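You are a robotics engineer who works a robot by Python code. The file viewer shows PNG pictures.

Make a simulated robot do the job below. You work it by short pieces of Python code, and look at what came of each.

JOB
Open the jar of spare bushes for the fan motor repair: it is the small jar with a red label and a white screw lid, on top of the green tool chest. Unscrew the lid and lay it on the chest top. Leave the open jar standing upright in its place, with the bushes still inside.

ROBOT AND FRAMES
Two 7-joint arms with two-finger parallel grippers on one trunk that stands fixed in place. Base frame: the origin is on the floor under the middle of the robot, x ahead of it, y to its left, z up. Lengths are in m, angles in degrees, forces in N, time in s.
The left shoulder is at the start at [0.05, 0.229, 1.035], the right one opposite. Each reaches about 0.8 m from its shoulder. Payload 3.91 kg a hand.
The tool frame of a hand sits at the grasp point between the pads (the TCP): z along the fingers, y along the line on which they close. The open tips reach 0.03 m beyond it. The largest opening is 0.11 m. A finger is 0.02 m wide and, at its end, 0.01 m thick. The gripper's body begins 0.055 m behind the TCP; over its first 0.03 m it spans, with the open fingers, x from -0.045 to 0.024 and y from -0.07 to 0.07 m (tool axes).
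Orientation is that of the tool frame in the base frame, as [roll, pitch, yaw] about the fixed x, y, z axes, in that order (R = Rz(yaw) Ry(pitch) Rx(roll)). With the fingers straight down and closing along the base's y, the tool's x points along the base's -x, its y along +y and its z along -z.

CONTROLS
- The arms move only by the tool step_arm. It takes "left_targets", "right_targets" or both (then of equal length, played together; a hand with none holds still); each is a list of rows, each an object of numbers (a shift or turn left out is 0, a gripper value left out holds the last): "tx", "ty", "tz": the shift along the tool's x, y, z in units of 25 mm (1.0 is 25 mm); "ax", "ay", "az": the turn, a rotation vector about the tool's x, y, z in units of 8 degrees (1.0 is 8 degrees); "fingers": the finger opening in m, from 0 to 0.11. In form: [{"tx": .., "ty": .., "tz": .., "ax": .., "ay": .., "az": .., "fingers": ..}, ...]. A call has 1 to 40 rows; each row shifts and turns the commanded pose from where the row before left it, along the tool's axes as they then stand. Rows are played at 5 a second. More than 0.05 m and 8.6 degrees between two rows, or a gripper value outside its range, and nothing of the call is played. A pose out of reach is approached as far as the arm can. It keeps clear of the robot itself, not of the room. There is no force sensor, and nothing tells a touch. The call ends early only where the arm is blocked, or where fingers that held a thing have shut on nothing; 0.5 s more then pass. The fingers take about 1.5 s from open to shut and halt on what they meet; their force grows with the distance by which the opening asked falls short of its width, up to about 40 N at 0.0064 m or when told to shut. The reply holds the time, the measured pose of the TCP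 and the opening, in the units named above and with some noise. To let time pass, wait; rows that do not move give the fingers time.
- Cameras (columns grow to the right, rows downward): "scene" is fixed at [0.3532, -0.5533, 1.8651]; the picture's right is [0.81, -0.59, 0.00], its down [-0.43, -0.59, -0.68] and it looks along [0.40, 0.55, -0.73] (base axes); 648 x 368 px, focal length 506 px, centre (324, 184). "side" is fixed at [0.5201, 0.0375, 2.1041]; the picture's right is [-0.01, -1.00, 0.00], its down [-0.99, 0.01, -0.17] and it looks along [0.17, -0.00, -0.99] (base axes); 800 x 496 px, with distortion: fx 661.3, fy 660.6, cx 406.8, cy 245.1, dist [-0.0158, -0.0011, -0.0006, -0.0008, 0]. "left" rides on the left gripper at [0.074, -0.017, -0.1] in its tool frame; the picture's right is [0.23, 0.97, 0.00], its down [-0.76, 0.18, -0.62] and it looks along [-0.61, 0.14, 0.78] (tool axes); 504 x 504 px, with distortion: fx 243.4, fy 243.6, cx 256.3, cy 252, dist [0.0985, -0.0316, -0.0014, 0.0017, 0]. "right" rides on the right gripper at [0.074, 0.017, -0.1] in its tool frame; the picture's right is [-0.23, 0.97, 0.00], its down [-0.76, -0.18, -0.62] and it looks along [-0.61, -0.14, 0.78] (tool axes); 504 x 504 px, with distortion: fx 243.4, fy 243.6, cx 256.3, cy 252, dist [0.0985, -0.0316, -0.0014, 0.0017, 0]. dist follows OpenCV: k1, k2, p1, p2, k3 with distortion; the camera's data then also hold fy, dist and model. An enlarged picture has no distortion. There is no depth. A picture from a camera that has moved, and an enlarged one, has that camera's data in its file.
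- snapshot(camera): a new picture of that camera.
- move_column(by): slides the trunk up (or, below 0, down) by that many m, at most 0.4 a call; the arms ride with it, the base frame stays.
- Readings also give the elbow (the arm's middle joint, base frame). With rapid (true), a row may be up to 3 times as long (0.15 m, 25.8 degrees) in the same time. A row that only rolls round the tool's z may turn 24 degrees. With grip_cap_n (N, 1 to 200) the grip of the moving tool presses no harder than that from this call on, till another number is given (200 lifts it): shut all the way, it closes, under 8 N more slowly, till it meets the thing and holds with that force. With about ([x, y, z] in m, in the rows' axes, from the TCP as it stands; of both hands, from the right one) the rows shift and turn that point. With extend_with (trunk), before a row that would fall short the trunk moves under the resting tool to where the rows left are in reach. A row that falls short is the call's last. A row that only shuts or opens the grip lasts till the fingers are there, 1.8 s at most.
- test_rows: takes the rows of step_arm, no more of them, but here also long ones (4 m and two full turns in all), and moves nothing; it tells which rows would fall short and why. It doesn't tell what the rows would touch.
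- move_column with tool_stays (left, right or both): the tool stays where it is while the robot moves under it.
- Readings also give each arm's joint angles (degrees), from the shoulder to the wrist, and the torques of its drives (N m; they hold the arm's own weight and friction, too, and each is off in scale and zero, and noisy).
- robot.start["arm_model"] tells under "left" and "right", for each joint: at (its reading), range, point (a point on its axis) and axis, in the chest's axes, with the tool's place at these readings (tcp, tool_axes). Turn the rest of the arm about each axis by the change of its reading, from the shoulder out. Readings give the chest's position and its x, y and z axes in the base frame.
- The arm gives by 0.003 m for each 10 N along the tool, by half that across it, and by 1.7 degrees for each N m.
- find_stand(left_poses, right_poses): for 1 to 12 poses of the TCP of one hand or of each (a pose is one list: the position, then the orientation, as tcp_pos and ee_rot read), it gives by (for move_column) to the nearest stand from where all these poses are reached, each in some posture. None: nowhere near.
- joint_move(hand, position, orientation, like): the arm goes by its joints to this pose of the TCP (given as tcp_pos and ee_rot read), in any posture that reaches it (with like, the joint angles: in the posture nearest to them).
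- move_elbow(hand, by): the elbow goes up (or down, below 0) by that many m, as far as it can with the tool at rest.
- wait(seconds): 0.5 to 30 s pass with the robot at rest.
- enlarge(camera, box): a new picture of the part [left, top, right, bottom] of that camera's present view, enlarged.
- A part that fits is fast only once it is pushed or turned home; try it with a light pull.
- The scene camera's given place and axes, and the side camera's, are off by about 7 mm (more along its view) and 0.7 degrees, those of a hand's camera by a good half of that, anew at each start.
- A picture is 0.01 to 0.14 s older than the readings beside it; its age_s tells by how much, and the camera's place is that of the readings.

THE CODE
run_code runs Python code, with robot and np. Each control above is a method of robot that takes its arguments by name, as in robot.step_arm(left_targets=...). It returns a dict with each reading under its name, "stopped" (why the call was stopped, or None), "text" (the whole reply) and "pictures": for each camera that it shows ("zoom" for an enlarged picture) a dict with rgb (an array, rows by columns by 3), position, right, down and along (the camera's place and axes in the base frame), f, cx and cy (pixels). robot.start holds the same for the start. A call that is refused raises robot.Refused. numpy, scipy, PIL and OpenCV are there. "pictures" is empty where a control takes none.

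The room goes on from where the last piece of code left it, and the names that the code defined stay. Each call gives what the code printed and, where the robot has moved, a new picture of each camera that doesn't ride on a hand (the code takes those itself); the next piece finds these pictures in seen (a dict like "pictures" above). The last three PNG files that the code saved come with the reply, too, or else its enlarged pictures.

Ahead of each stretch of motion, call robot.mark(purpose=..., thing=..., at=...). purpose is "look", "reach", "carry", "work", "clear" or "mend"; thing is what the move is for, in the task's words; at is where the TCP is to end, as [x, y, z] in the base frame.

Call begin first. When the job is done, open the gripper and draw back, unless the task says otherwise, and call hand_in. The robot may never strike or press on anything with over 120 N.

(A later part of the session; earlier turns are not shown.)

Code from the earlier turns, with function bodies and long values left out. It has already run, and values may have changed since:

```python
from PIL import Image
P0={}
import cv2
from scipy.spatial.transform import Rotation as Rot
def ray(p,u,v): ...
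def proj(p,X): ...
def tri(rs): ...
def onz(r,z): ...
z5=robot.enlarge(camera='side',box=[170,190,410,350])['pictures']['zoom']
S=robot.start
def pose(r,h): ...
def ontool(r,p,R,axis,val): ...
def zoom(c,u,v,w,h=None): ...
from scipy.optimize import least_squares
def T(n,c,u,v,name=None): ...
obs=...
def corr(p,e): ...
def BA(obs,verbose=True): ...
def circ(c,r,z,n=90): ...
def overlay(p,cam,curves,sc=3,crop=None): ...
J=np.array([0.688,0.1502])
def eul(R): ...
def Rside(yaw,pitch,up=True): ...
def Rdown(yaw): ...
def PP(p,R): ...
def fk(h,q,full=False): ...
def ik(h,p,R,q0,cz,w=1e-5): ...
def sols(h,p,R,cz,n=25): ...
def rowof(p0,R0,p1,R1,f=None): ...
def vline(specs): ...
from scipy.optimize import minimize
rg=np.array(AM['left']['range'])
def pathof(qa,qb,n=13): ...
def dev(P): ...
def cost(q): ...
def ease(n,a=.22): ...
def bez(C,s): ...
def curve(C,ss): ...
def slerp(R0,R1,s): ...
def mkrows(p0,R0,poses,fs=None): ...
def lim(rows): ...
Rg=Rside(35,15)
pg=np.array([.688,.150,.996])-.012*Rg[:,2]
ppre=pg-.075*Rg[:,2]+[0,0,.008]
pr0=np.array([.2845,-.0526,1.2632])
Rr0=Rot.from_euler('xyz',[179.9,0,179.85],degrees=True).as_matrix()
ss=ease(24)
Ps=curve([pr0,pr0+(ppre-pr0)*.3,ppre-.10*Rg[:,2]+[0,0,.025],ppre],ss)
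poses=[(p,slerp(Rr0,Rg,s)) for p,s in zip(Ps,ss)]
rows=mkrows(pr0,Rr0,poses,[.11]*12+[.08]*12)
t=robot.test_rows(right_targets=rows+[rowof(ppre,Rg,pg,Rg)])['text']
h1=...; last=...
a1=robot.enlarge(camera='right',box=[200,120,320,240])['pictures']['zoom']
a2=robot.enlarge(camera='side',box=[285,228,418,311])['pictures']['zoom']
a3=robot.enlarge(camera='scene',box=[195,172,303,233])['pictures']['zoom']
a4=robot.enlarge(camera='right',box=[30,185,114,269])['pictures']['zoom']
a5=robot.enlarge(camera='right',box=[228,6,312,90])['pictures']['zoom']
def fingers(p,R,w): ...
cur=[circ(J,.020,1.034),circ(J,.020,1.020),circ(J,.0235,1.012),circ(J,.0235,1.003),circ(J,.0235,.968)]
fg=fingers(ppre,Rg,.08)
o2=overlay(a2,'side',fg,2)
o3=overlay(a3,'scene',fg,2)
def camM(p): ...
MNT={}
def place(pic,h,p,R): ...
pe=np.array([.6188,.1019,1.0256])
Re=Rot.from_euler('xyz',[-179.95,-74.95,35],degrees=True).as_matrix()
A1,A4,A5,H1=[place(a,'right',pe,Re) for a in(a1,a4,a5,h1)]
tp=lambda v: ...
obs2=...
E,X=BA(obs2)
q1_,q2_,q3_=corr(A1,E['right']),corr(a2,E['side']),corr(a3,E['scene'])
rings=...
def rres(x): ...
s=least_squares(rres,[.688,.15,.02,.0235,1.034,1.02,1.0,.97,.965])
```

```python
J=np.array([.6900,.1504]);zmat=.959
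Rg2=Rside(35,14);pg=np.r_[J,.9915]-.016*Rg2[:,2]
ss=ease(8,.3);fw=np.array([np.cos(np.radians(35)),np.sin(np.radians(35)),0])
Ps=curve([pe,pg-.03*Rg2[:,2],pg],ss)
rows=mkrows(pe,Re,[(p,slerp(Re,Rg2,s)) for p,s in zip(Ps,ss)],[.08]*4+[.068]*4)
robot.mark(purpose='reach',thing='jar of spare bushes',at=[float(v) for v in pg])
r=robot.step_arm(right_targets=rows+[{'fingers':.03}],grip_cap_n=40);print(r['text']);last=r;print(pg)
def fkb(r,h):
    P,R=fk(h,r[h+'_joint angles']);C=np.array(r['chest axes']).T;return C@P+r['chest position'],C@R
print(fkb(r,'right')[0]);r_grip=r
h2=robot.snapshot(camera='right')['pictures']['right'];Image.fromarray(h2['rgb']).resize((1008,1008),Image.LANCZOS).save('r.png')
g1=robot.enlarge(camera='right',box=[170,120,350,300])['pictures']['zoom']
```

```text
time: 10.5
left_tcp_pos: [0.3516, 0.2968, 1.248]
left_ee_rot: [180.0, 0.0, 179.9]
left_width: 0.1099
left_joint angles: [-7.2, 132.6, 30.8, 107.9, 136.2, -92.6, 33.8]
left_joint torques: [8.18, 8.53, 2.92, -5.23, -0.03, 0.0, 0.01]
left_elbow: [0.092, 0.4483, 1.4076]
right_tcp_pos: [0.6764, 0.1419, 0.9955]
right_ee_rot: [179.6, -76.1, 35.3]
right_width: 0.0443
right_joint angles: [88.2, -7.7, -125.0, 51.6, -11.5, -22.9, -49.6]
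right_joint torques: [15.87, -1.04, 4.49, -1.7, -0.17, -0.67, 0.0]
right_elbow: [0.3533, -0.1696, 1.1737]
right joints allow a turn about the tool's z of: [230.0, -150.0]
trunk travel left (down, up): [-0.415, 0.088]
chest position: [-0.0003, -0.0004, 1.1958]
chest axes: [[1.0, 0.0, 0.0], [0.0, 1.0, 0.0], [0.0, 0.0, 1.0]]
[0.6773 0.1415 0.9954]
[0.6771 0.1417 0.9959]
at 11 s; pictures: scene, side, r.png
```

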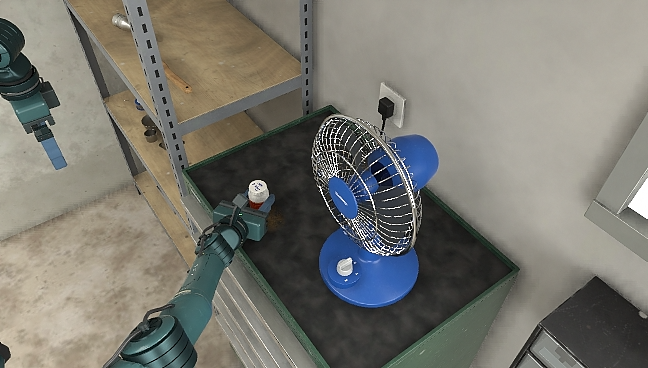

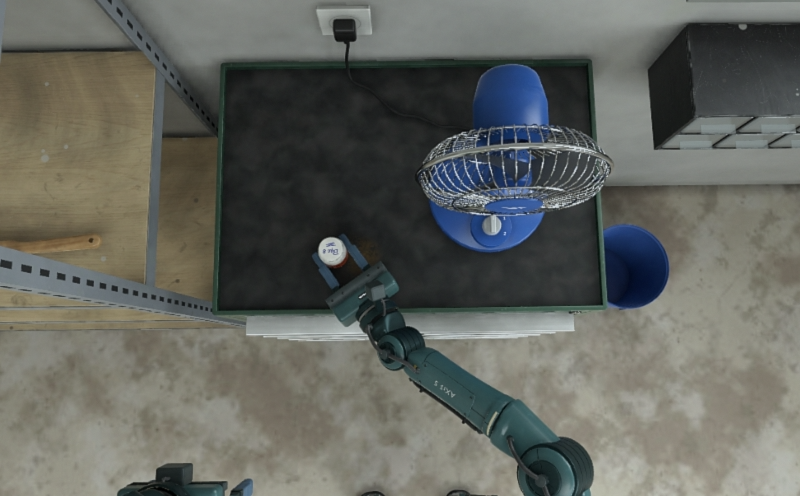

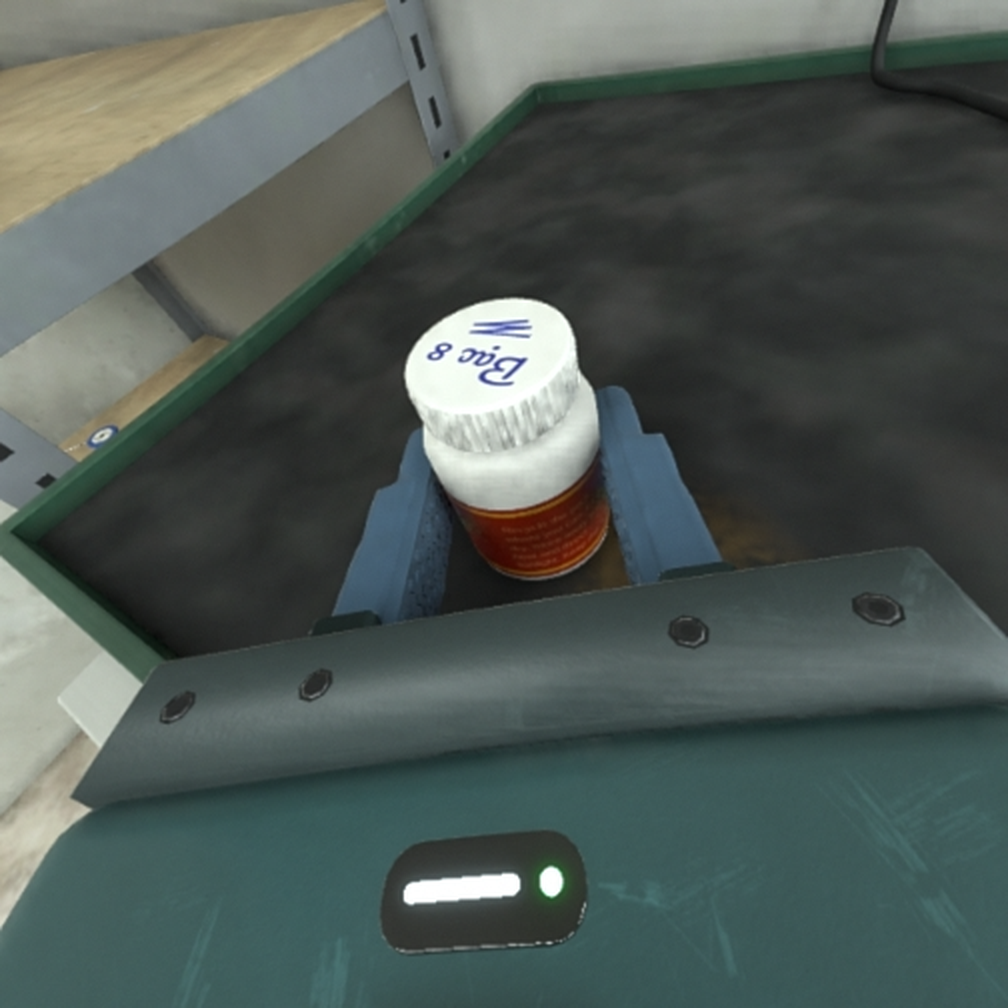

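```python
Jw=np.array([.61,.16]);lift=.028
pw=pg+np.r_[Jw-J,lift]
ss=ease(7,.3);Ps=curve([pg,pg+[0,0,lift],pw],ss)
rows=mkrows(pg,Rg2,[(p,Rg2) for p in Ps])
robot.mark(purpose='carry',thing='jar of spare bushes',at=[float(v) for v in pw])
r=robot.step_arm(right_targets=rows);print(r['text']);last=r;print(pw,fkb(r,'right')[0])
g2=robot.enlarge(camera='right',box=[170,120,350,300])['pictures']['zoom']
sc=corr(P0['scene'],E['scene']);sd=corr(P0['side'],E['side'])
top=np.r_[Jw,1.03+lift]
u,v=proj(sc,top-[0,0,.025])[0];b1=zoom('scene',u,v,108,61)
u,v=proj(sd,top)[0];b2=zoom('side',u,v,133,83)
cur=[circ(Jw,.0195,1.0295+lift),circ(Jw,.0235,.9995+lift)]
Image.fromarray(np.hstack([overlay(b1,'scene',cur,2,(160,0,500,368)),overlay(b2,'side',cur,2,(220,70,600,438))])).save('b.png')
Image.fromarray(np.hstack([g1['rgb'],g2['rgb']])).save('g.png')
cz=r['chest position'][2];q1=np.array(r['left_joint angles']);goal=np.r_[Jw,1.12]
qfin,e=ik('left',np.r_[Jw,1.0765],Rdown(-195),np.array([106,18,-94,61,103,-98,-160.]),cz);print(qfin.round(),e)
for j2m in (60,45,30):
    b=[(lo+8,hi-8) for lo,hi in rg];b[1]=(0,j2m);b[3]=(10,125)
    s=minimize(cost,np.array([30,j2m-1,10,120,98,-94,-150.]),bounds=b,method='L-BFGS-B',options={'maxiter':40,'eps':.05})
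    P,R,pts=pathof(q1,s.x,5);print(s.x.round(),round(s.fun,3),dev(P));print(np.c_[P,R[:,:,2],pts[:,5],pts[:,3]].round(2))
    P,R,pts=pathof(s.x,qfin,5);print(np.c_[P,R[:,:,2],pts[:,5],pts[:,3]].round(2))
```

```text
time: 12.3
left_tcp_pos: [0.3514, 0.2967, 1.2481]
left_ee_rot: [180.0, 0.0, 179.9]
left_width: 0.1099
left_joint angles: [-7.2, 132.6, 30.8, 107.9, 136.2, -92.6, 33.8]
left_joint torques: [8.3, 8.62, 2.85, -5.14, -0.04, 0.02, 0.02]
left_elbow: [0.092, 0.4483, 1.4076]
right_tcp_pos: [0.5962, 0.1508, 1.0244]
right_ee_rot: [179.3, -76.2, 35.4]
right_width: 0.0442
right_joint angles: [98.5, -3.6, -126.0, 78.5, -1.0, -40.4, -54.6]
right_joint torques: [13.34, -0.16, 4.91, -0.76, -0.34, -0.43, 0.01]
right_elbow: [0.3575, -0.1932, 1.2283]
right joints allow a turn about the tool's z of: [250.0, -140.0]
trunk travel left (down, up): [-0.415, 0.088]
chest position: [-0.0005, -0.0005, 1.1959]
chest axes: [[1.0, 0.0, 0.0002], [0.0, 1.0, 0.0001], [-0.0002, -0.0001, 1.0]]
[0.5973 0.1511 1.0234] [0.5967 0.1507 1.0256]
[ 100.   18.  -97.   51.  100.  -93. -162.] 7.437950007771292e-07
[  22.   60.   23.  125.   99. -103. -150.] 0.529 0.053262802890227855
[[ 0.35  0.3   1.25  0.   -0.   -1.    0.35  0.3   1.44  0.09  0.45  1.41]
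 [ 0.34  0.34  1.23  0.12 -0.12 -0.99  0.32  0.36  1.42  0.07  0.51  1.33]
 [ 0.34  0.36  1.21  0.23 -0.25 -0.94  0.29  0.41  1.38  0.06  0.54  1.24]
 [ 0.35  0.35  1.18  0.34 -0.37 -0.86  0.28  0.42  1.34  0.08  0.53  1.15]
 [ 0.36  0.32  1.17  0.44 -0.5  -0.75  0.28  0.42  1.31  0.12  0.5   1.07]]
[[ 0.36  0.32  1.17  0.44 -0.5  -0.75  0.28  0.42  1.31  0.12  0.5   1.07]
 [ 0.44  0.26  1.13  0.18 -0.69 -0.7   0.41  0.39  1.26  0.2   0.46  1.06]
 [ 0.5   0.17  1.09 -0.06 -0.65 -0.76  0.51  0.29  1.23  0.28  0.41  1.09]
 [ 0.54  0.12  1.05 -0.15 -0.4  -0.9   0.57  0.2   1.23  0.33  0.36  1.16]
 [ 0.61  0.16  1.08  0.   -0.   -1.    0.61  0.16  1.27  0.35  0.3   1.25]]
[  28.   45.   17.  125.   85. -107. -150.] 0.575 0.08704814951694728
[[ 0.35  0.3   1.25  0.   -0.   -1.    0.35  0.3   1.44  0.09  0.45  1.41]
 [ 0.34  0.36  1.22  0.14 -0.12 -0.98  0.32  0.38  1.41  0.06  0.52  1.31]
 [ 0.35  0.38  1.18  0.27 -0.25 -0.93  0.3   0.43  1.36  0.07  0.54  1.2 ]
 [ 0.37  0.36  1.15  0.39 -0.38 -0.84  0.3   0.43  1.31  0.11  0.52  1.09]
 [ 0.4   0.3   1.14  0.49 -0.51 -0.71  0.31  0.4   1.27  0.17  0.45  1.02]]
[[ 0.4   0.3   1.14  0.49 -0.51 -0.71  0.31  0.4   1.27  0.17  0.45  1.02]
 [ 0.46  0.21  1.12  0.17 -0.66 -0.73  0.43  0.33  1.26  0.24  0.42  1.04]
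 [ 0.5   0.12  1.09 -0.07 -0.57 -0.82  0.52  0.23  1.24  0.3   0.38  1.09]
 [ 0.54  0.1   1.05 -0.13 -0.33 -0.94  0.57  0.16  1.23  0.34  0.34  1.16]
 [ 0.61  0.16  1.08  0.   -0.   -1.    0.61  0.16  1.27  0.35  0.3   1.25]]
[  28.   30.   17.  125.   67. -107. -150.] 0.626 0.10969340680813008
[[ 0.35  0.3   1.25  0.   -0.   -1.    0.35  0.3   1.44  0.09  0.45  1.41]
 [ 0.35  0.37  1.21  0.18 -0.12 -0.98  0.32  0.39  1.4   0.07  0.52  1.3 ]
 [ 0.37  0.39  1.16  0.34 -0.25 -0.91  0.3   0.44  1.33  0.07  0.54  1.16]
 [ 0.4   0.36  1.12  0.48 -0.38 -0.79  0.31  0.43  1.27  0.12  0.49  1.04]
 [ 0.44  0.28  1.12  0.59 -0.5  -0.63  0.33  0.38  1.24  0.19  0.39  0.97]]
[[ 0.44  0.28  1.12  0.59 -0.5  -0.63  0.33  0.38  1.24  0.19  0.39  0.97]
 [ 0.49  0.16  1.11  0.25 -0.66 -0.71  0.44  0.28  1.24  0.26  0.37  1.02]
 [ 0.51  0.08  1.08 -0.02 -0.54 -0.84  0.51  0.18  1.24  0.32  0.34  1.08]
 [ 0.54  0.08  1.05 -0.1  -0.28 -0.95  0.56  0.13  1.23  0.34  0.32  1.16]
 [ 0.61  0.16  1.08  0.   -0.   -1.    0.61  0.16  1.27  0.35  0.3   1.25]]
at 12 s; pictures: scene, side, b.png, g.png
```

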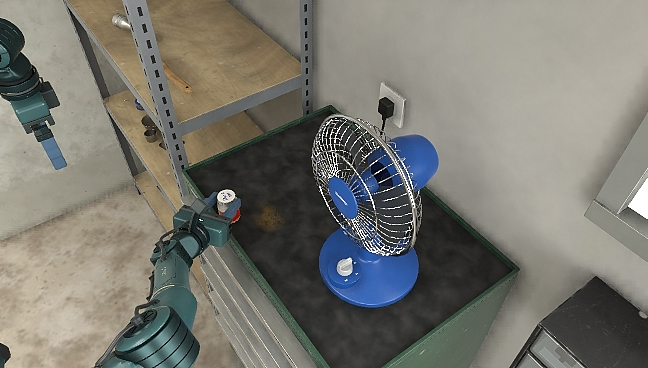

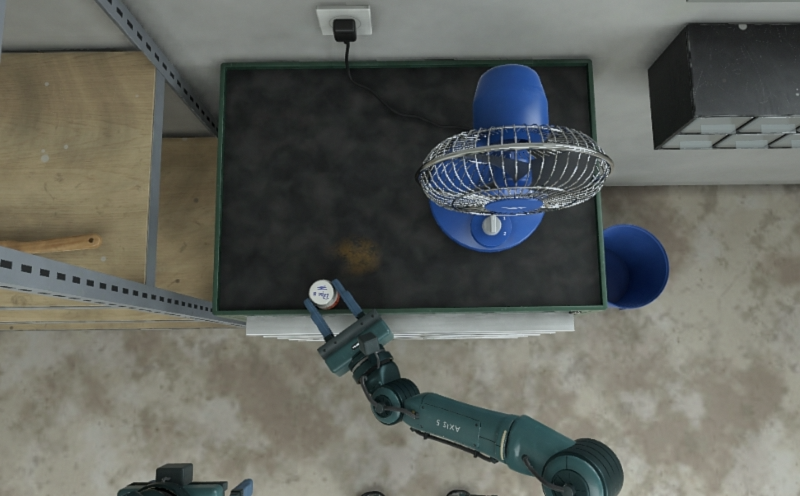

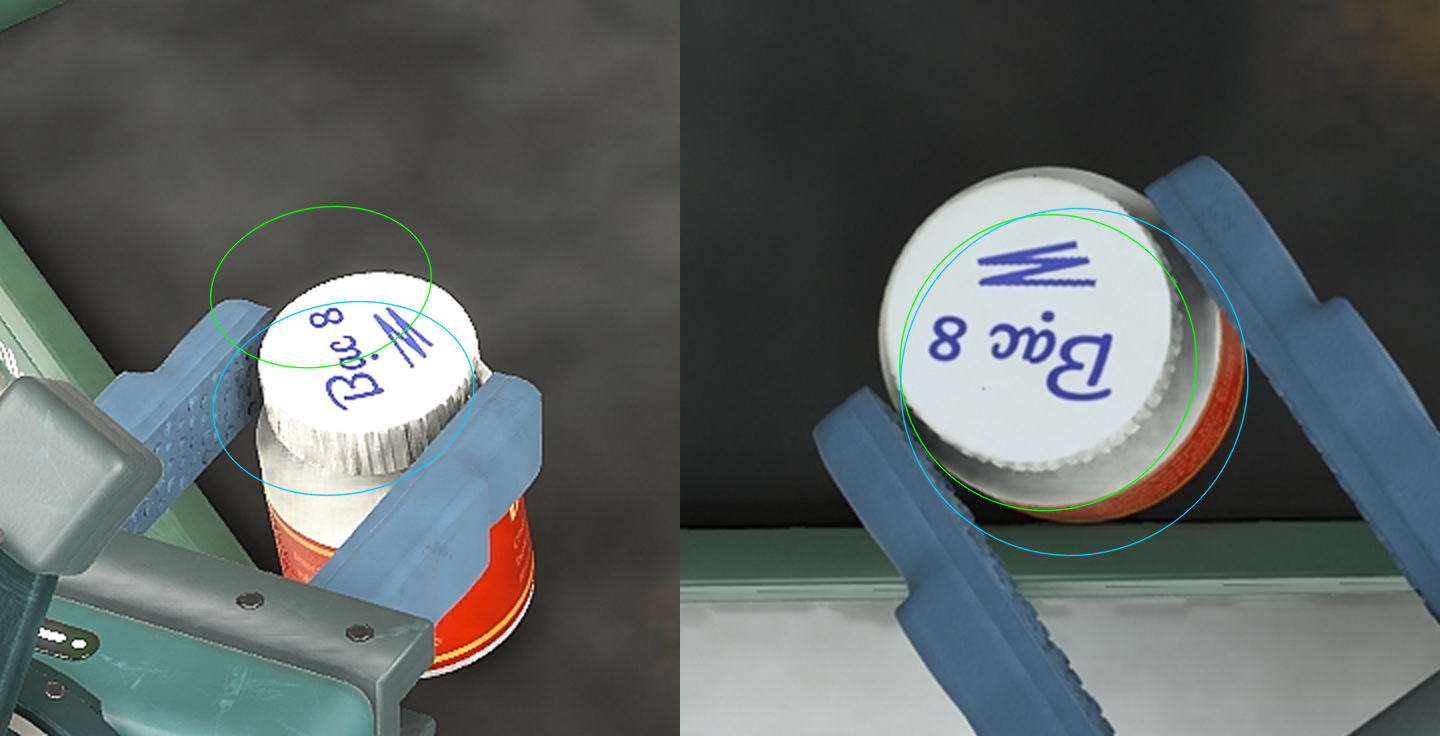

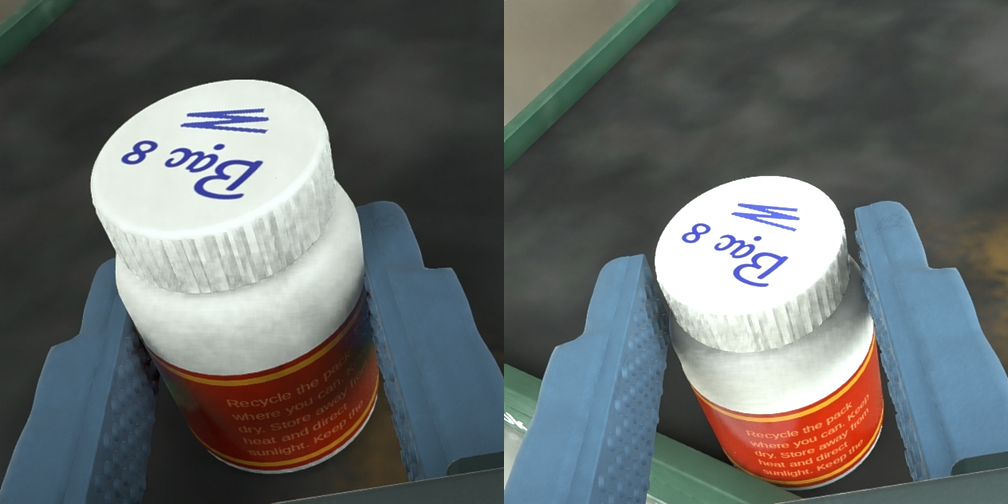

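```python
g3=robot.enlarge(camera='right',box=[170,140,350,320])['pictures']['zoom']
u,v=proj(sc,top-[0,0,.04])[0];b3=zoom('scene',u,v,108,61)
u,v=proj(sd,top)[0];b4=zoom('side',u,v,133,83)
B1,B2=corr(b1,E['scene']),corr(b2,E['side'])
G2=corr(place(g2,'right',np.array([.5965,.1508,1.0248]),Rg2),E['right'])
print('8',tri([ray(B1,160+326/2,318/2),ray(B2,220+(946-680)/2,70+339/2),ray(G2,697-504,234)]))
print('dot',tri([ray(B1,160+375/2,355/2),ray(B2,220+(1047-680)/2,70+317/2),ray(G2,748-504,231)]))
G1=corr(place(g1,'right',np.array([.6768,.1417,.9957]),Rg2),E['right'])
print('at grip 8, dot',onz(ray(G1,139,154),1.030),onz(ray(G1,216,148),1.030))
hl=robot.snapshot(camera='left')['pictures']['left'];u,v=proj(hl,[.615,.16,1.0])[0];b5=zoom('left',u,v,84,84)
up=lambda p,k=2:cv2.resize(p['rgb'],None,fx=k,fy=k,interpolation=cv2.INTER_CUBIC)
Image.fromarray(np.hstack([up(g3),up(b5)])).save('g.png')
Image.fromarray(np.hstack([up(b3)[:,300:1000],up(b4)[140:876,440:1200]])).save('b.png')
```

```text
8 (array([0.6158, 0.1772, 1.0287]), [0.0005, 0.0001, 0.0004])
dot (array([0.6183, 0.1638, 1.0304]), [0.0008, 0.0006, 0.0013])
at grip 8, dot [0.6841 0.1602 1.03  ] [0.6888 0.1479 1.03  ]
at 12 s; pictures: b.png
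```

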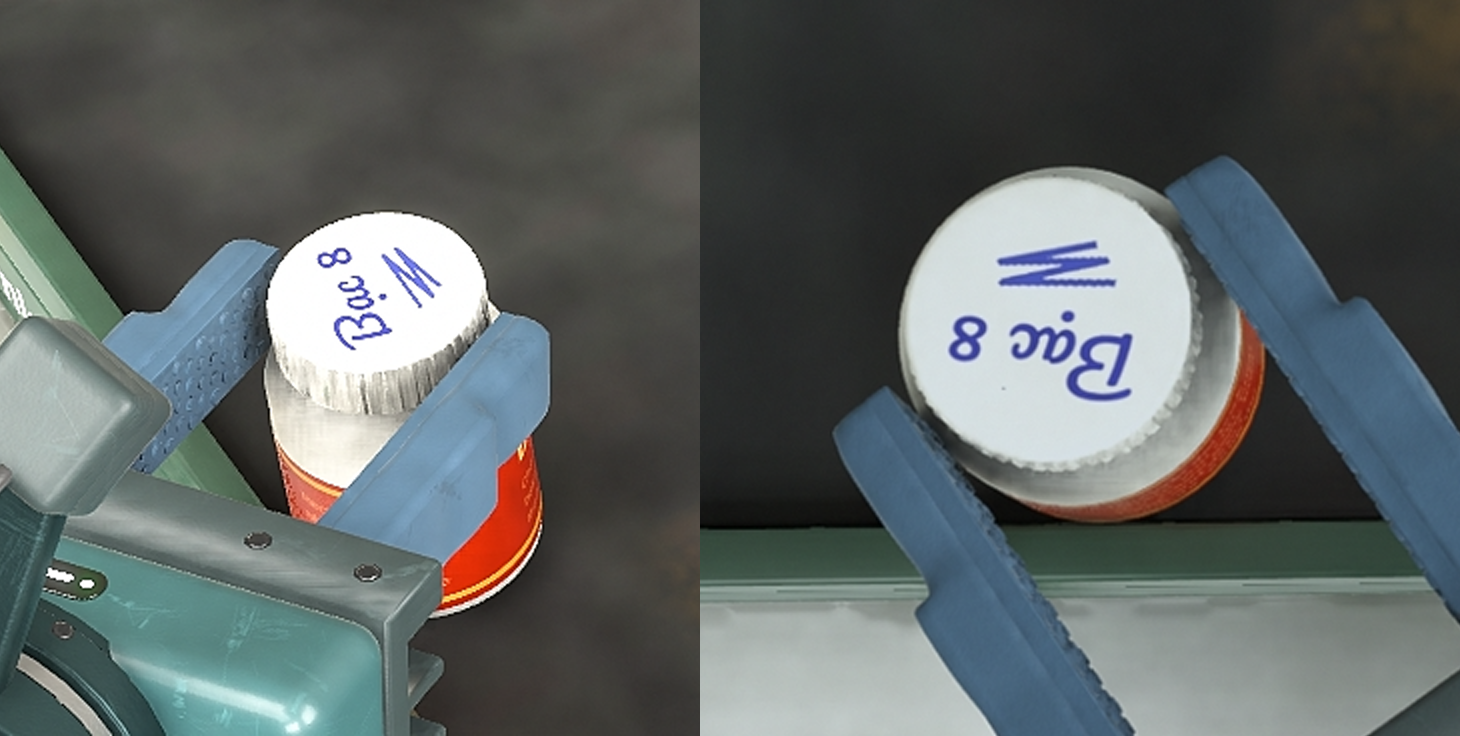

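View /workdir/runs/start0/g.png

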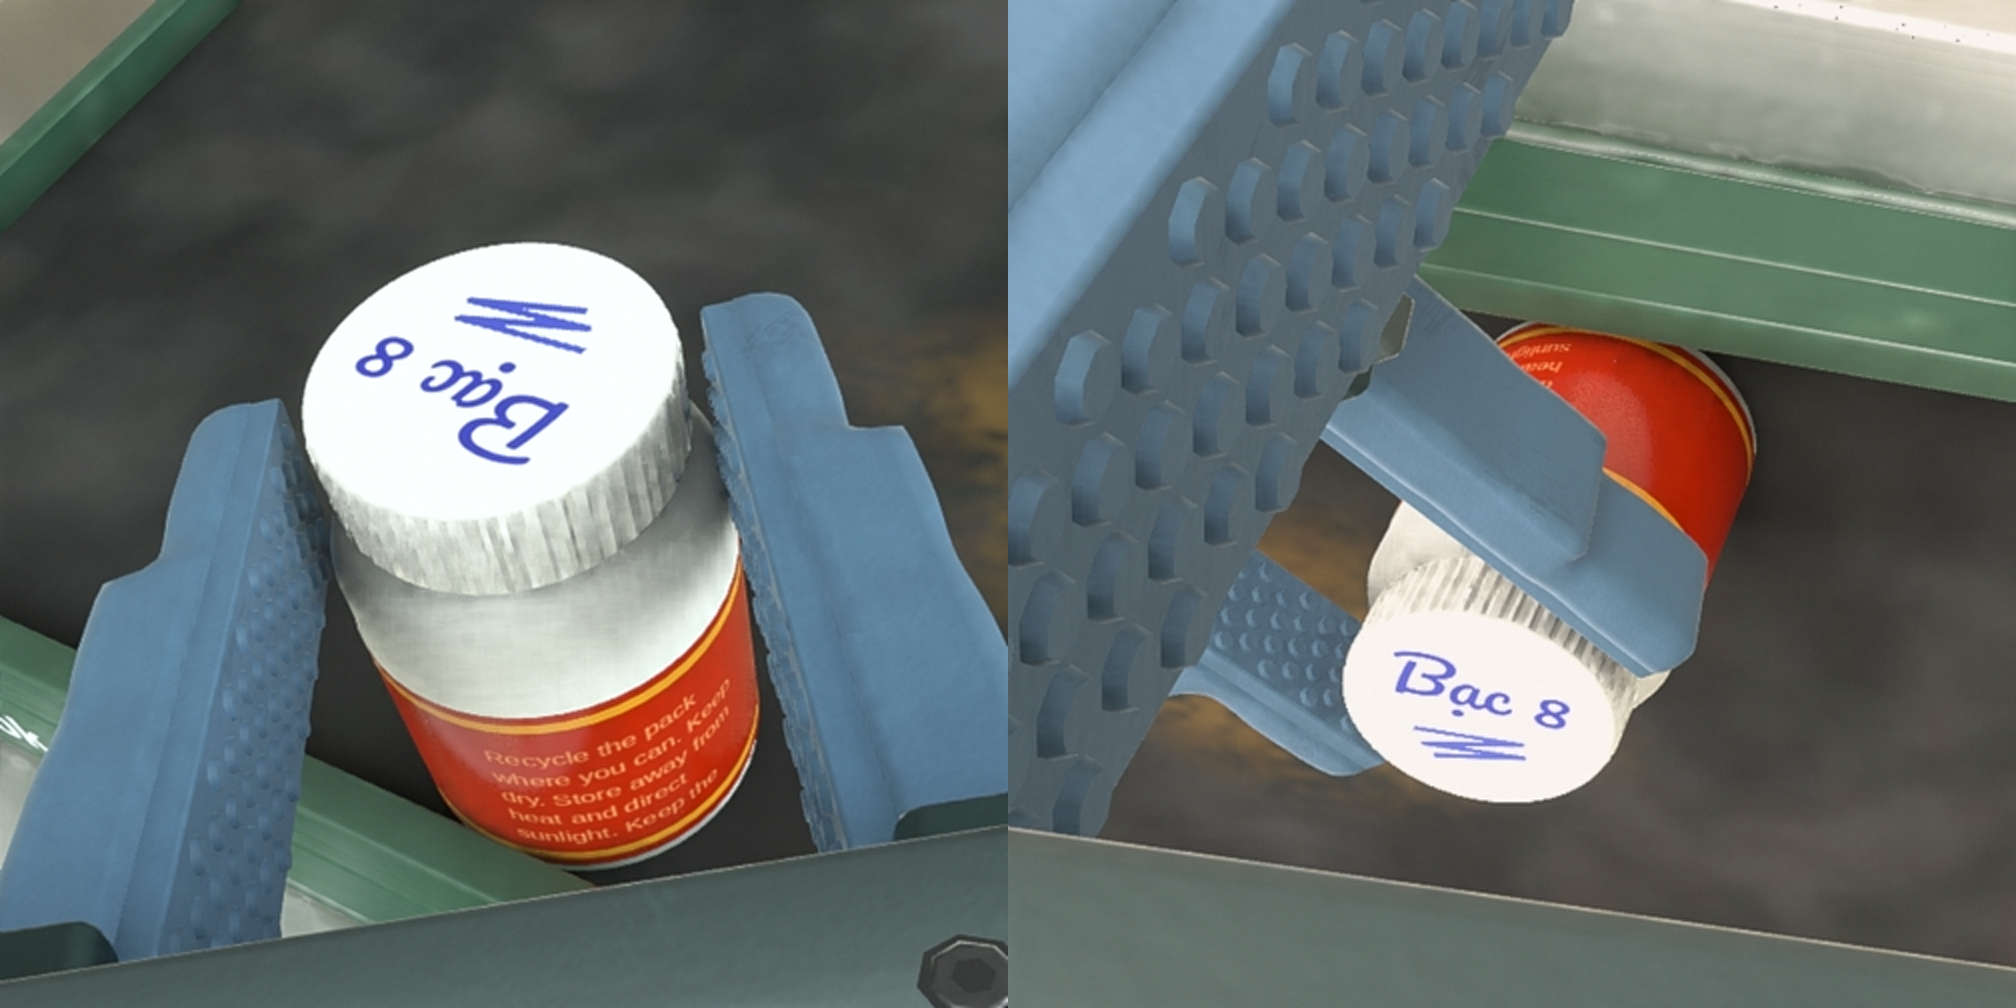

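```python
pr_now=np.array([.5965,.1508,1.0248])
G3=corr(place(g3,'right',pr_now,Rg2),E['right']);B3=corr(b3,E['scene']);B4=corr(b4,E['side'])
B5=corr(place(b5,'left',*pose(last,'left')),E['left'])
f3=lambda u,v:((u+300)/2,v/2);f4=lambda u,v:((u-700+440)/2,(v+140)/2);f5=lambda u,v:((u-1008)/2,v/2);fg3=lambda u,v:(u/2,v/2)
print('8',tri([ray(B3,*f3(334,258)),ray(B4,*f4(966,339)),ray(G3,*fg3(384,357)),ray(B5,*f5(1553,714))]))
print('dot',tri([ray(B3,*f3(383,296)),ray(B4,*f4(1067,317)),ray(G3,*fg3(484,350)),ray(B5,*f5(1457,713))]))
rings={'top':[(G3,[fg3(*a) for a in[(320,356),(400,278),(530,242),(630,272)]]),(B4,[f4(*a) for a in[(1050,178),(1150,220),(1191,320),(1050,463),(940,415)]]),(B3,[f3(*a) for a in[(280,264),(330,224),(385,212),(450,232)]])],
'labt':[(G3,[fg3(*a) for a in[(420,695),(520,718),(620,695),(700,632)]]),(B4,[f4(*a) for a in[(1080,508),(1170,474),(1228,395)]]),(B3,[f3(*a) for a in[(295,470),(330,488)]])],
'labb':[(G3,[fg3(*a) for a in[(530,855),(590,864),(680,833),(740,775)]]),(B4,[f4(*a) for a in[(1100,521),(1190,492),(1250,420)]]),(B3,[f3(*a) for a in[(460,603),(510,574),(535,535)]])]}
def rres(x):
    r=[]
    for n,rad,h in[('top',.0191,.0698),('labt',.0235,.0405),('labb',.0235,.0047)]:
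        for q,uvs in rings[n]:
            for u,v in uvs:
                ax=np.r_[x[3:5],1];ax/=np.linalg.norm(ax);c=x[:3]+ax*h;o,d=ray(q,u,v)
                r.append(np.linalg.norm(o+d*((c-o)@ax)/(d@ax)-c)-rad)
    return np.array(r)
s=least_squares(rres,[.618,.166,.959,0,0]);print(s.x,np.abs(s.fun).max())
print('handle',tri([ray(corr(H1,E['right']),180/2,573/2),ray(corr(z5,E['side']),263,453)]))
```

```text
8 (array([0.6161, 0.1769, 1.0307]), [0.0007, 0.0005, 0.0018, 0.0029])
dot (array([0.6185, 0.1636, 1.032 ]), [0.0017, 0.0007, 0.0017, 0.0023])
[ 0.6183  0.1669  0.9585 -0.0033 -0.01  ] 0.0010703946756675208
handle (array([0.5539, 0.3113, 0.9253]), [0.0001, 0.0001])
at 12 s; pictures: none, as the robot has not moved
```

```python
J2=np.array([.6186,.1665]);pg2=np.r_[J2,.991]-.014*Rg2[:,2]
robot.mark(purpose='mend',thing='jar of spare bushes',at=[float(v) for v in pg2])
def brief(r,h): print(r['time'],r['stopped'],h,r[h+'_tcp_pos'],r[h+'_ee_rot'],r[h+'_width'],'fk',fkb(r,h)[0],'\n  q',r[h+'_joint angles'],'tau',r[h+'_joint torques'])
r=robot.step_arm(right_targets=[{'fingers':.06}],grip_cap_n=200);brief(r,'right')
pc=pw+[-.0005,0,.0005]
ss=ease(4,.3);rows=mkrows(pc,Rg2,[(pc+(pg2-pc)*s,Rg2) for s in ss],[.06]*4)
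r=robot.step_arm(right_targets=rows);brief(r,'right')
r=robot.step_arm(right_targets=[{'fingers':0.0}]);brief(r,'right');last=r;print(pg2)
g4=robot.enlarge(camera='right',box=[170,120,350,300])['pictures']['zoom']
u,v=proj(sc,np.r_[J2,1.0])[0];b1=zoom('scene',u,v,108,61)
u,v=proj(sd,np.r_[J2,1.02])[0];b2=zoom('side',u,v,133,83)
cur=[circ(J2,.0195,1.0295),circ(J2,.0235,.9995)]
Image.fromarray(np.hstack([overlay(b1,'scene',cur,2,(160,0,500,368)),overlay(b2,'side',cur,2,(220,70,600,438))])).save('b.png')
Image.fromarray(np.hstack([g1['rgb'],g4['rgb']])).save('g.png')
```

```text
13.0 None right [0.5955, 0.1515, 1.0238] [179.3, -76.2, 35.4] 0.0601 fk [0.5953 0.1518 1.0243] 
  q [98.4, -3.7, -126.0, 78.6, -1.1, -40.5, -54.5] tau [14.97, 0.34, 5.37, -1.53, -0.34, -0.69, -0.03]
14.1 None right [0.6078, 0.1598, 0.9934] [179.3, -76.2, 35.5] 0.0601 fk [0.6077 0.1585 0.9946] 
  q [92.9, -5.9, -126.3, 71.3, -5.1, -38.4, -53.3] tau [15.18, -0.53, 5.14, -1.35, -0.45, -0.71, -0.01]
15.2 None right [0.6091, 0.1589, 0.9948] [179.1, -76.1, 35.7] 0.0444 fk [0.6089 0.1575 0.995 ] 
  q [92.9, -5.8, -126.3, 71.2, -5.2, -38.3, -53.3] tau [14.75, -0.34, 5.07, -1.52, -0.38, -0.67, 0.0]
[0.6075 0.1587 0.9944]
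at 15 s; pictures: scene, side, b.png, g.png
```

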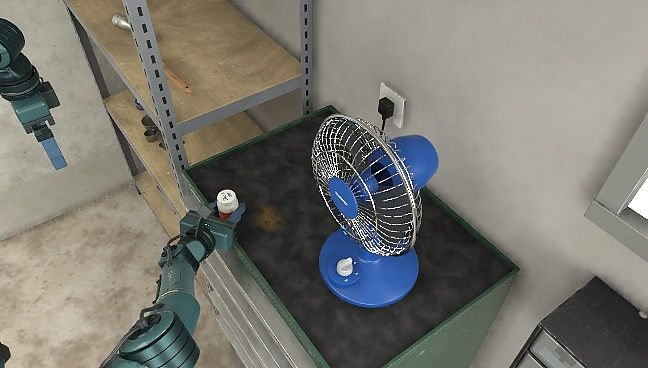

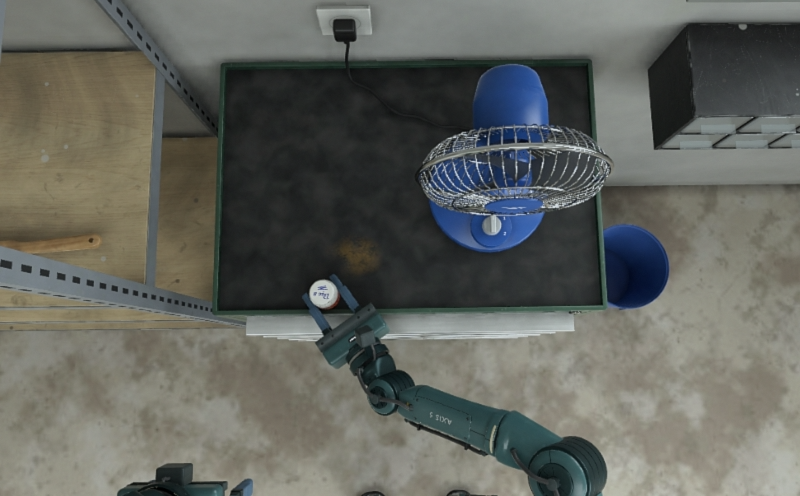

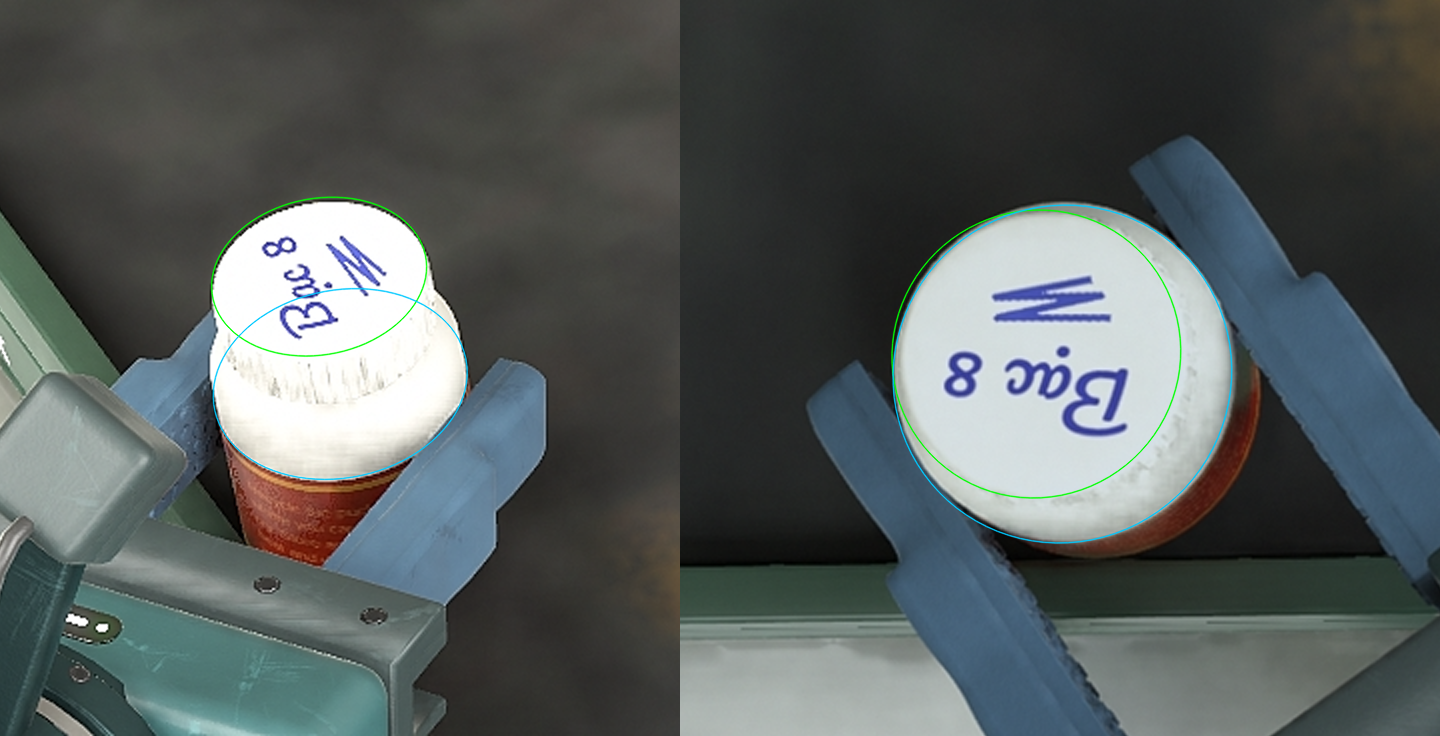

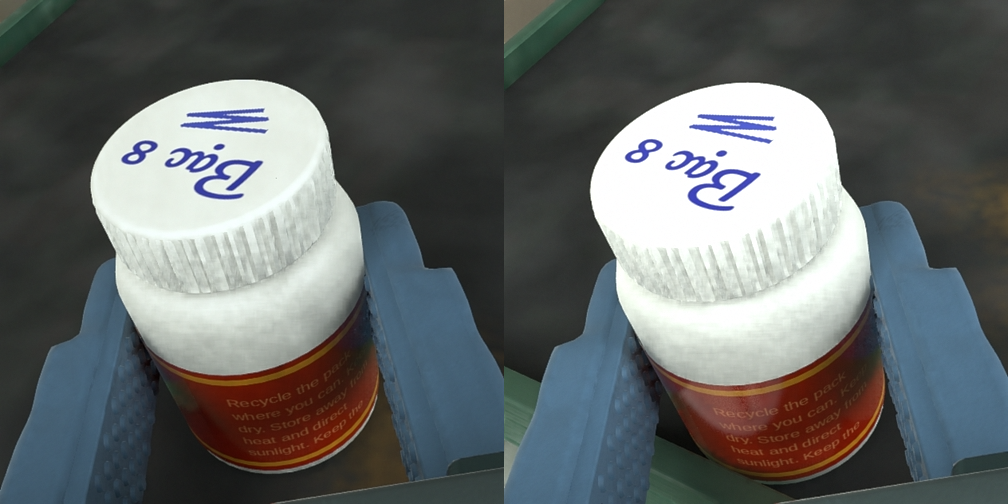

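```python
J2=np.array([.6186,.1660]);goal=np.r_[J2,1.11]
qfin,e=ik('left',goal,Rdown(-195),np.array([106,18,-94,61,103,-98,-160.]),cz);print(qfin.round(),e)
def cost2(q):
    P,R,pts=pathof(q1,q,7)
    L=np.linalg.norm(np.diff(P,axis=0),axis=1).sum()+np.linalg.norm(P[-1]-goal)
    return L+.4*np.arccos(np.clip(-R[-1][2,2],-1,1))**2+50*max(0,dev(P)-.13)**2+200*max(0,min(P[0,2],P[-1,2])-P[:,2].min()-.015)**2+1e-5*(q[6]+150)**2+wq*((q[:3]-qfin[:3])**2).sum()+30*max(0,1.13-P[-1,2])**2
for wq in (0,3e-6,8e-6):
    b=[(lo+8,hi-8) for lo,hi in rg];b[1]=(0,60);b[3]=(10,130);b[5]=(-103,103)
    s=minimize(cost2,np.array([50,59,-10,120,98,-94,-150.]),bounds=b,method='L-BFGS-B',options={'maxiter':50,'eps':.05})
    P,R,pts=pathof(q1,s.x,5);print(s.x.round(),round(s.fun,3),dev(P));print(np.c_[P,R[:,:,2],pts[:,5],pts[:,3]].round(2),eul(R[-1]))
```

```text
[ 103.   15.  -96.   43.  101.  -97. -167.] 1.8447722789289964e-06
[ 105.   60.  -80.  112.  107. -103. -150.] 0.589 0.13148617724883963
[[ 0.35  0.3   1.25  0.   -0.   -1.    0.35  0.3   1.44  0.09  0.45  1.41]
 [ 0.32  0.4   1.23  0.11 -0.19 -0.98  0.3   0.43  1.41  0.02  0.51  1.32]
 [ 0.33  0.4   1.17  0.11 -0.37 -0.92  0.31  0.47  1.34  0.04  0.54  1.23]
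 [ 0.37  0.33  1.14  0.03 -0.37 -0.93  0.37  0.4   1.32  0.13  0.53  1.19]
 [ 0.4   0.25  1.16  0.05 -0.09 -0.99  0.39  0.27  1.35  0.21  0.49  1.25]] [176.7867  -4.7536 -25.5889]
[ 129.   48. -117.  104.  116.  -82. -150.] 0.586 0.12202941557883941
[[ 0.35  0.3   1.25  0.   -0.   -1.    0.35  0.3   1.44  0.09  0.45  1.41]
 [ 0.33  0.41  1.21  0.17 -0.32 -0.93  0.3   0.47  1.39  0.02  0.52  1.3 ]
 [ 0.37  0.37  1.14  0.14 -0.58 -0.8   0.35  0.48  1.29  0.07  0.54  1.2 ]
 [ 0.42  0.25  1.12 -0.02 -0.53 -0.85  0.42  0.35  1.28  0.18  0.51  1.21]
 [ 0.45  0.22  1.13  0.05 -0.09 -0.99  0.44  0.23  1.32  0.23  0.45  1.33]] [176.124   -4.2801 -18.7487]
[ 126.   46. -115.  102.  115.  -83. -150.] 0.596 0.12591063926637347
[[ 0.35  0.3   1.25  0.   -0.   -1.    0.35  0.3   1.44  0.09  0.45  1.41]
 [ 0.34  0.41  1.21  0.17 -0.32 -0.93  0.3   0.47  1.39  0.02  0.52  1.3 ]
 [ 0.38  0.37  1.14  0.13 -0.58 -0.8   0.35  0.48  1.29  0.07  0.54  1.2 ]
 [ 0.43  0.25  1.12 -0.02 -0.52 -0.85  0.43  0.35  1.28  0.18  0.51  1.21]
 [ 0.45  0.21  1.13  0.04 -0.08 -1.    0.45  0.22  1.32  0.24  0.44  1.32]] [176.4898  -3.8114 -19.4486]
at 15 s; pictures: none, as the robot has not moved
```

```python
pm=np.array([.44,.235,1.15]);Rm=Rdown(-195)
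qm,e=ik('left',pm,Rm,np.array([129,48,-117,104,116,-82,-150.]),cz,w=1e-5)
P,R,pts=pathof(q1,qm,9);print(qm.round(),e,dev(P),P[:,2].min());print(np.c_[P,pts[:,5]].round(2))
if dev(P)<.18 and P[:,2].min()>1.11:
    robot.mark(purpose='reach',thing='white screw lid',at=[float(J2[0]),float(J2[1]),1.048])
    try:
        r=robot.joint_move(hand='left',position=[float(v) for v in pm],orientation=[float(v) for v in eul(Rm)],like=[float(v) for v in qm]);print(r['text']);last=r
        pa=np.r_[J2,1.10];pb=np.r_[J2,1.048]
        for yw in(-190,-195,-200):
            print(yw,robot.test_rows(left_targets=[rowof(pm,Rm,pa+[0,0,.03],Rdown(yw),.065),rowof(pa+[0,0,.03],Rdown(yw),pb,Rdown(yw)),{'fingers':.037},{'az':-20},{'az':-20}])['text'])
    except robot.Refused as ex: print('refused',ex)
```

```text
[ 132.   47. -118.  102.  117.  -89. -148.] 2.424502915782295e-07 0.13585917331468192 1.125429271227626
[[0.35 0.3  1.25 0.35 0.3  1.44]
 [0.34 0.37 1.24 0.32 0.4  1.43]
 [0.33 0.41 1.21 0.3  0.47 1.39]
 [0.34 0.41 1.17 0.31 0.5  1.34]
 [0.37 0.37 1.14 0.35 0.48 1.3 ]
 [0.4  0.32 1.13 0.39 0.43 1.28]
 [0.41 0.26 1.13 0.43 0.36 1.29]
 [0.43 0.23 1.13 0.44 0.29 1.31]
 [0.44 0.24 1.15 0.44 0.24 1.34]]
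time: 20.3
left_tcp_pos: [0.4402, 0.2355, 1.1499]
left_ee_rot: [-180.0, 0.1, -15.3]
left_width: 0.1099
left_joint angles: [127.4, 48.5, -112.5, 101.9, 114.6, -91.7, -146.3]
left_joint torques: [13.33, -3.89, 4.09, -2.59, -0.18, 0.1, 0.01]
left_elbow: [0.2302, 0.4489, 1.3228]
right_tcp_pos: [0.6092, 0.159, 0.9948]
right_ee_rot: [179.1, -76.2, 35.8]
right_width: 0.0444
right_joint angles: [92.9, -5.8, -126.2, 71.2, -5.1, -38.2, -53.5]
right_joint torques: [14.85, -0.45, 5.11, -1.57, -0.41, -0.65, 0.02]
right_elbow: [0.3544, -0.1846, 1.2019]
trunk travel left (down, up): [-0.415, 0.088]
chest position: [-0.0003, -0.0004, 1.1954]
chest axes: [[1.0, 0.0, 0.0], [0.0, 1.0, 0.0], [0.0, 0.0, 1.0]]
-190 every row is in reach
-195 every row is in reach
-200 every row is in reach
at 20 s; pictures: scene, side
```

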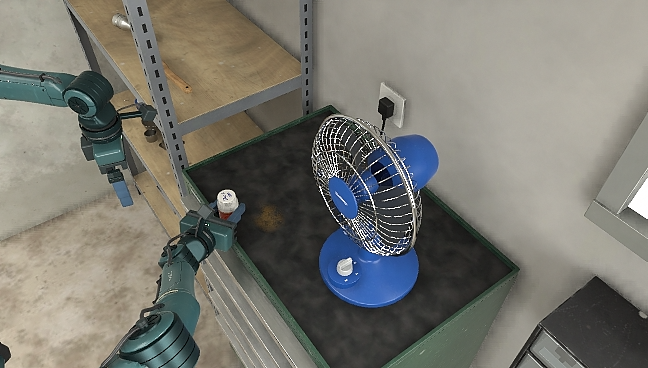

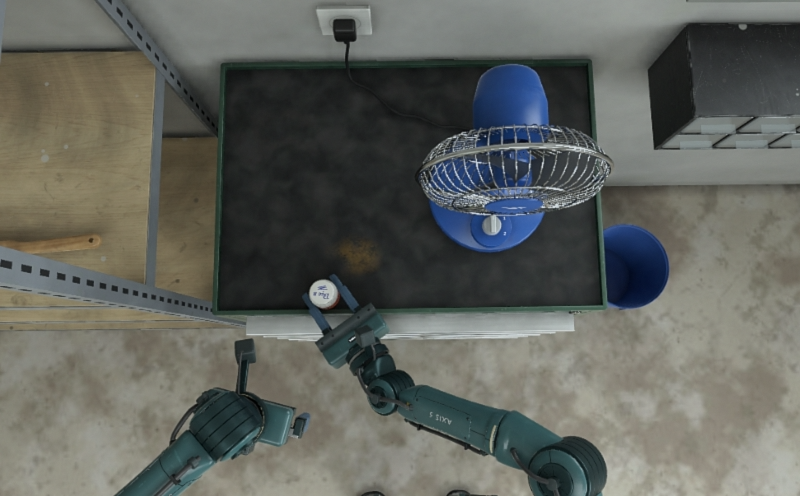

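```python
pa=np.r_[J2,1.070];Ra=Rdown(-195)
Rm0=Rot.from_euler('xyz',[180,0.05,-15.2],degrees=True).as_matrix()
ss=ease(11,.28);Ps=curve([pm,pm+[.1,-.02,0],pa+[0,0,.06],pa],ss)
rows=mkrows(pm,Rm0,[(p,slerp(Rm0,Ra,s)) for p,s in zip(Ps,ss)],[.058]*11);print(lim(rows))
robot.mark(purpose='reach',thing='white screw lid',at=[float(J2[0]),float(J2[1]),1.048])
r=robot.step_arm(left_targets=rows);print(r['text']);last=r;brief(r,'left')
def views(pL,RL,w,cen,extra=[],name='v.png'):
    fg=fingers(pL,RL,w)+extra
    u,v=proj(sc,cen)[0];a=zoom('scene',u,v,108,61)
    b=robot.enlarge(camera='right',box=[150,90,370,310])['pictures']['zoom']
    c=robot.enlarge(camera='left',box=[170,115,350,295])['pictures']['zoom']
    pR=(np.array(last['right_tcp_pos'])+fkb(last,'right')[0])/2
    b=place(b,'right',pR,pose(last,'right')[1]);c=place(c,'left',pL,RL)
    A=overlay(a,'scene',fg,2,(140,0,508,368));B=cv2.resize(overlay(b,'right',fg,2),(736,736),interpolation=cv2.INTER_AREA);C=cv2.resize(overlay(c,'left',fg,2),(736,736),interpolation=cv2.INTER_AREA)
    Image.fromarray(np.hstack([A,B,C])).save(name);return a,b,c
V=views(pa,Ra,.058,np.r_[J2,1.025],[circ(J2,.0192,1.0292),circ(J2,.0195,1.0160)])
```

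```text
(np.float64(28.68684709021858), np.float64(0.02602287899108611))
time: 22.8
left_tcp_pos: [0.6202, 0.167, 1.0697]
left_ee_rot: [180.0, 0.1, -14.7]
left_width: 0.0584
left_joint angles: [104.4, 14.8, -111.5, 45.7, 112.3, -87.6, -166.8]
left_joint torques: [21.37, -0.53, 2.93, -2.75, 0.07, -0.05, 0.05]
left_elbow: [0.3491, 0.2894, 1.2628]
right_tcp_pos: [0.6091, 0.1592, 0.9948]
right_ee_rot: [179.3, -76.1, 35.7]
right_width: 0.0444
right_joint angles: [92.7, -5.9, -126.2, 71.1, -5.3, -38.2, -53.4]
right_joint torques: [14.78, -0.09, 5.36, -1.55, -0.44, -0.68, 0.02]
right_elbow: [0.3544, -0.1846, 1.2019]
left joints allow a turn about the tool's z of: [0.0, -340.0]
trunk travel left (down, up): [-0.415, 0.088]
chest position: [-0.0004, -0.0, 1.1966]
chest axes: [[1.0, 0.0, -0.0001], [0.0, 1.0, 0.0], [0.0001, 0.0, 1.0]]
22.8 None left [0.6202, 0.167, 1.0697] [180.0, 0.1, -14.7] 0.0584 fk [0.6201 0.1668 1.0697] 
  q [104.4, 14.8, -111.5, 45.7, 112.3, -87.6, -166.8] tau [21.37, -0.53, 2.93, -2.75, 0.07, -0.05, 0.05]
at 23 s; pictures: scene, side
```

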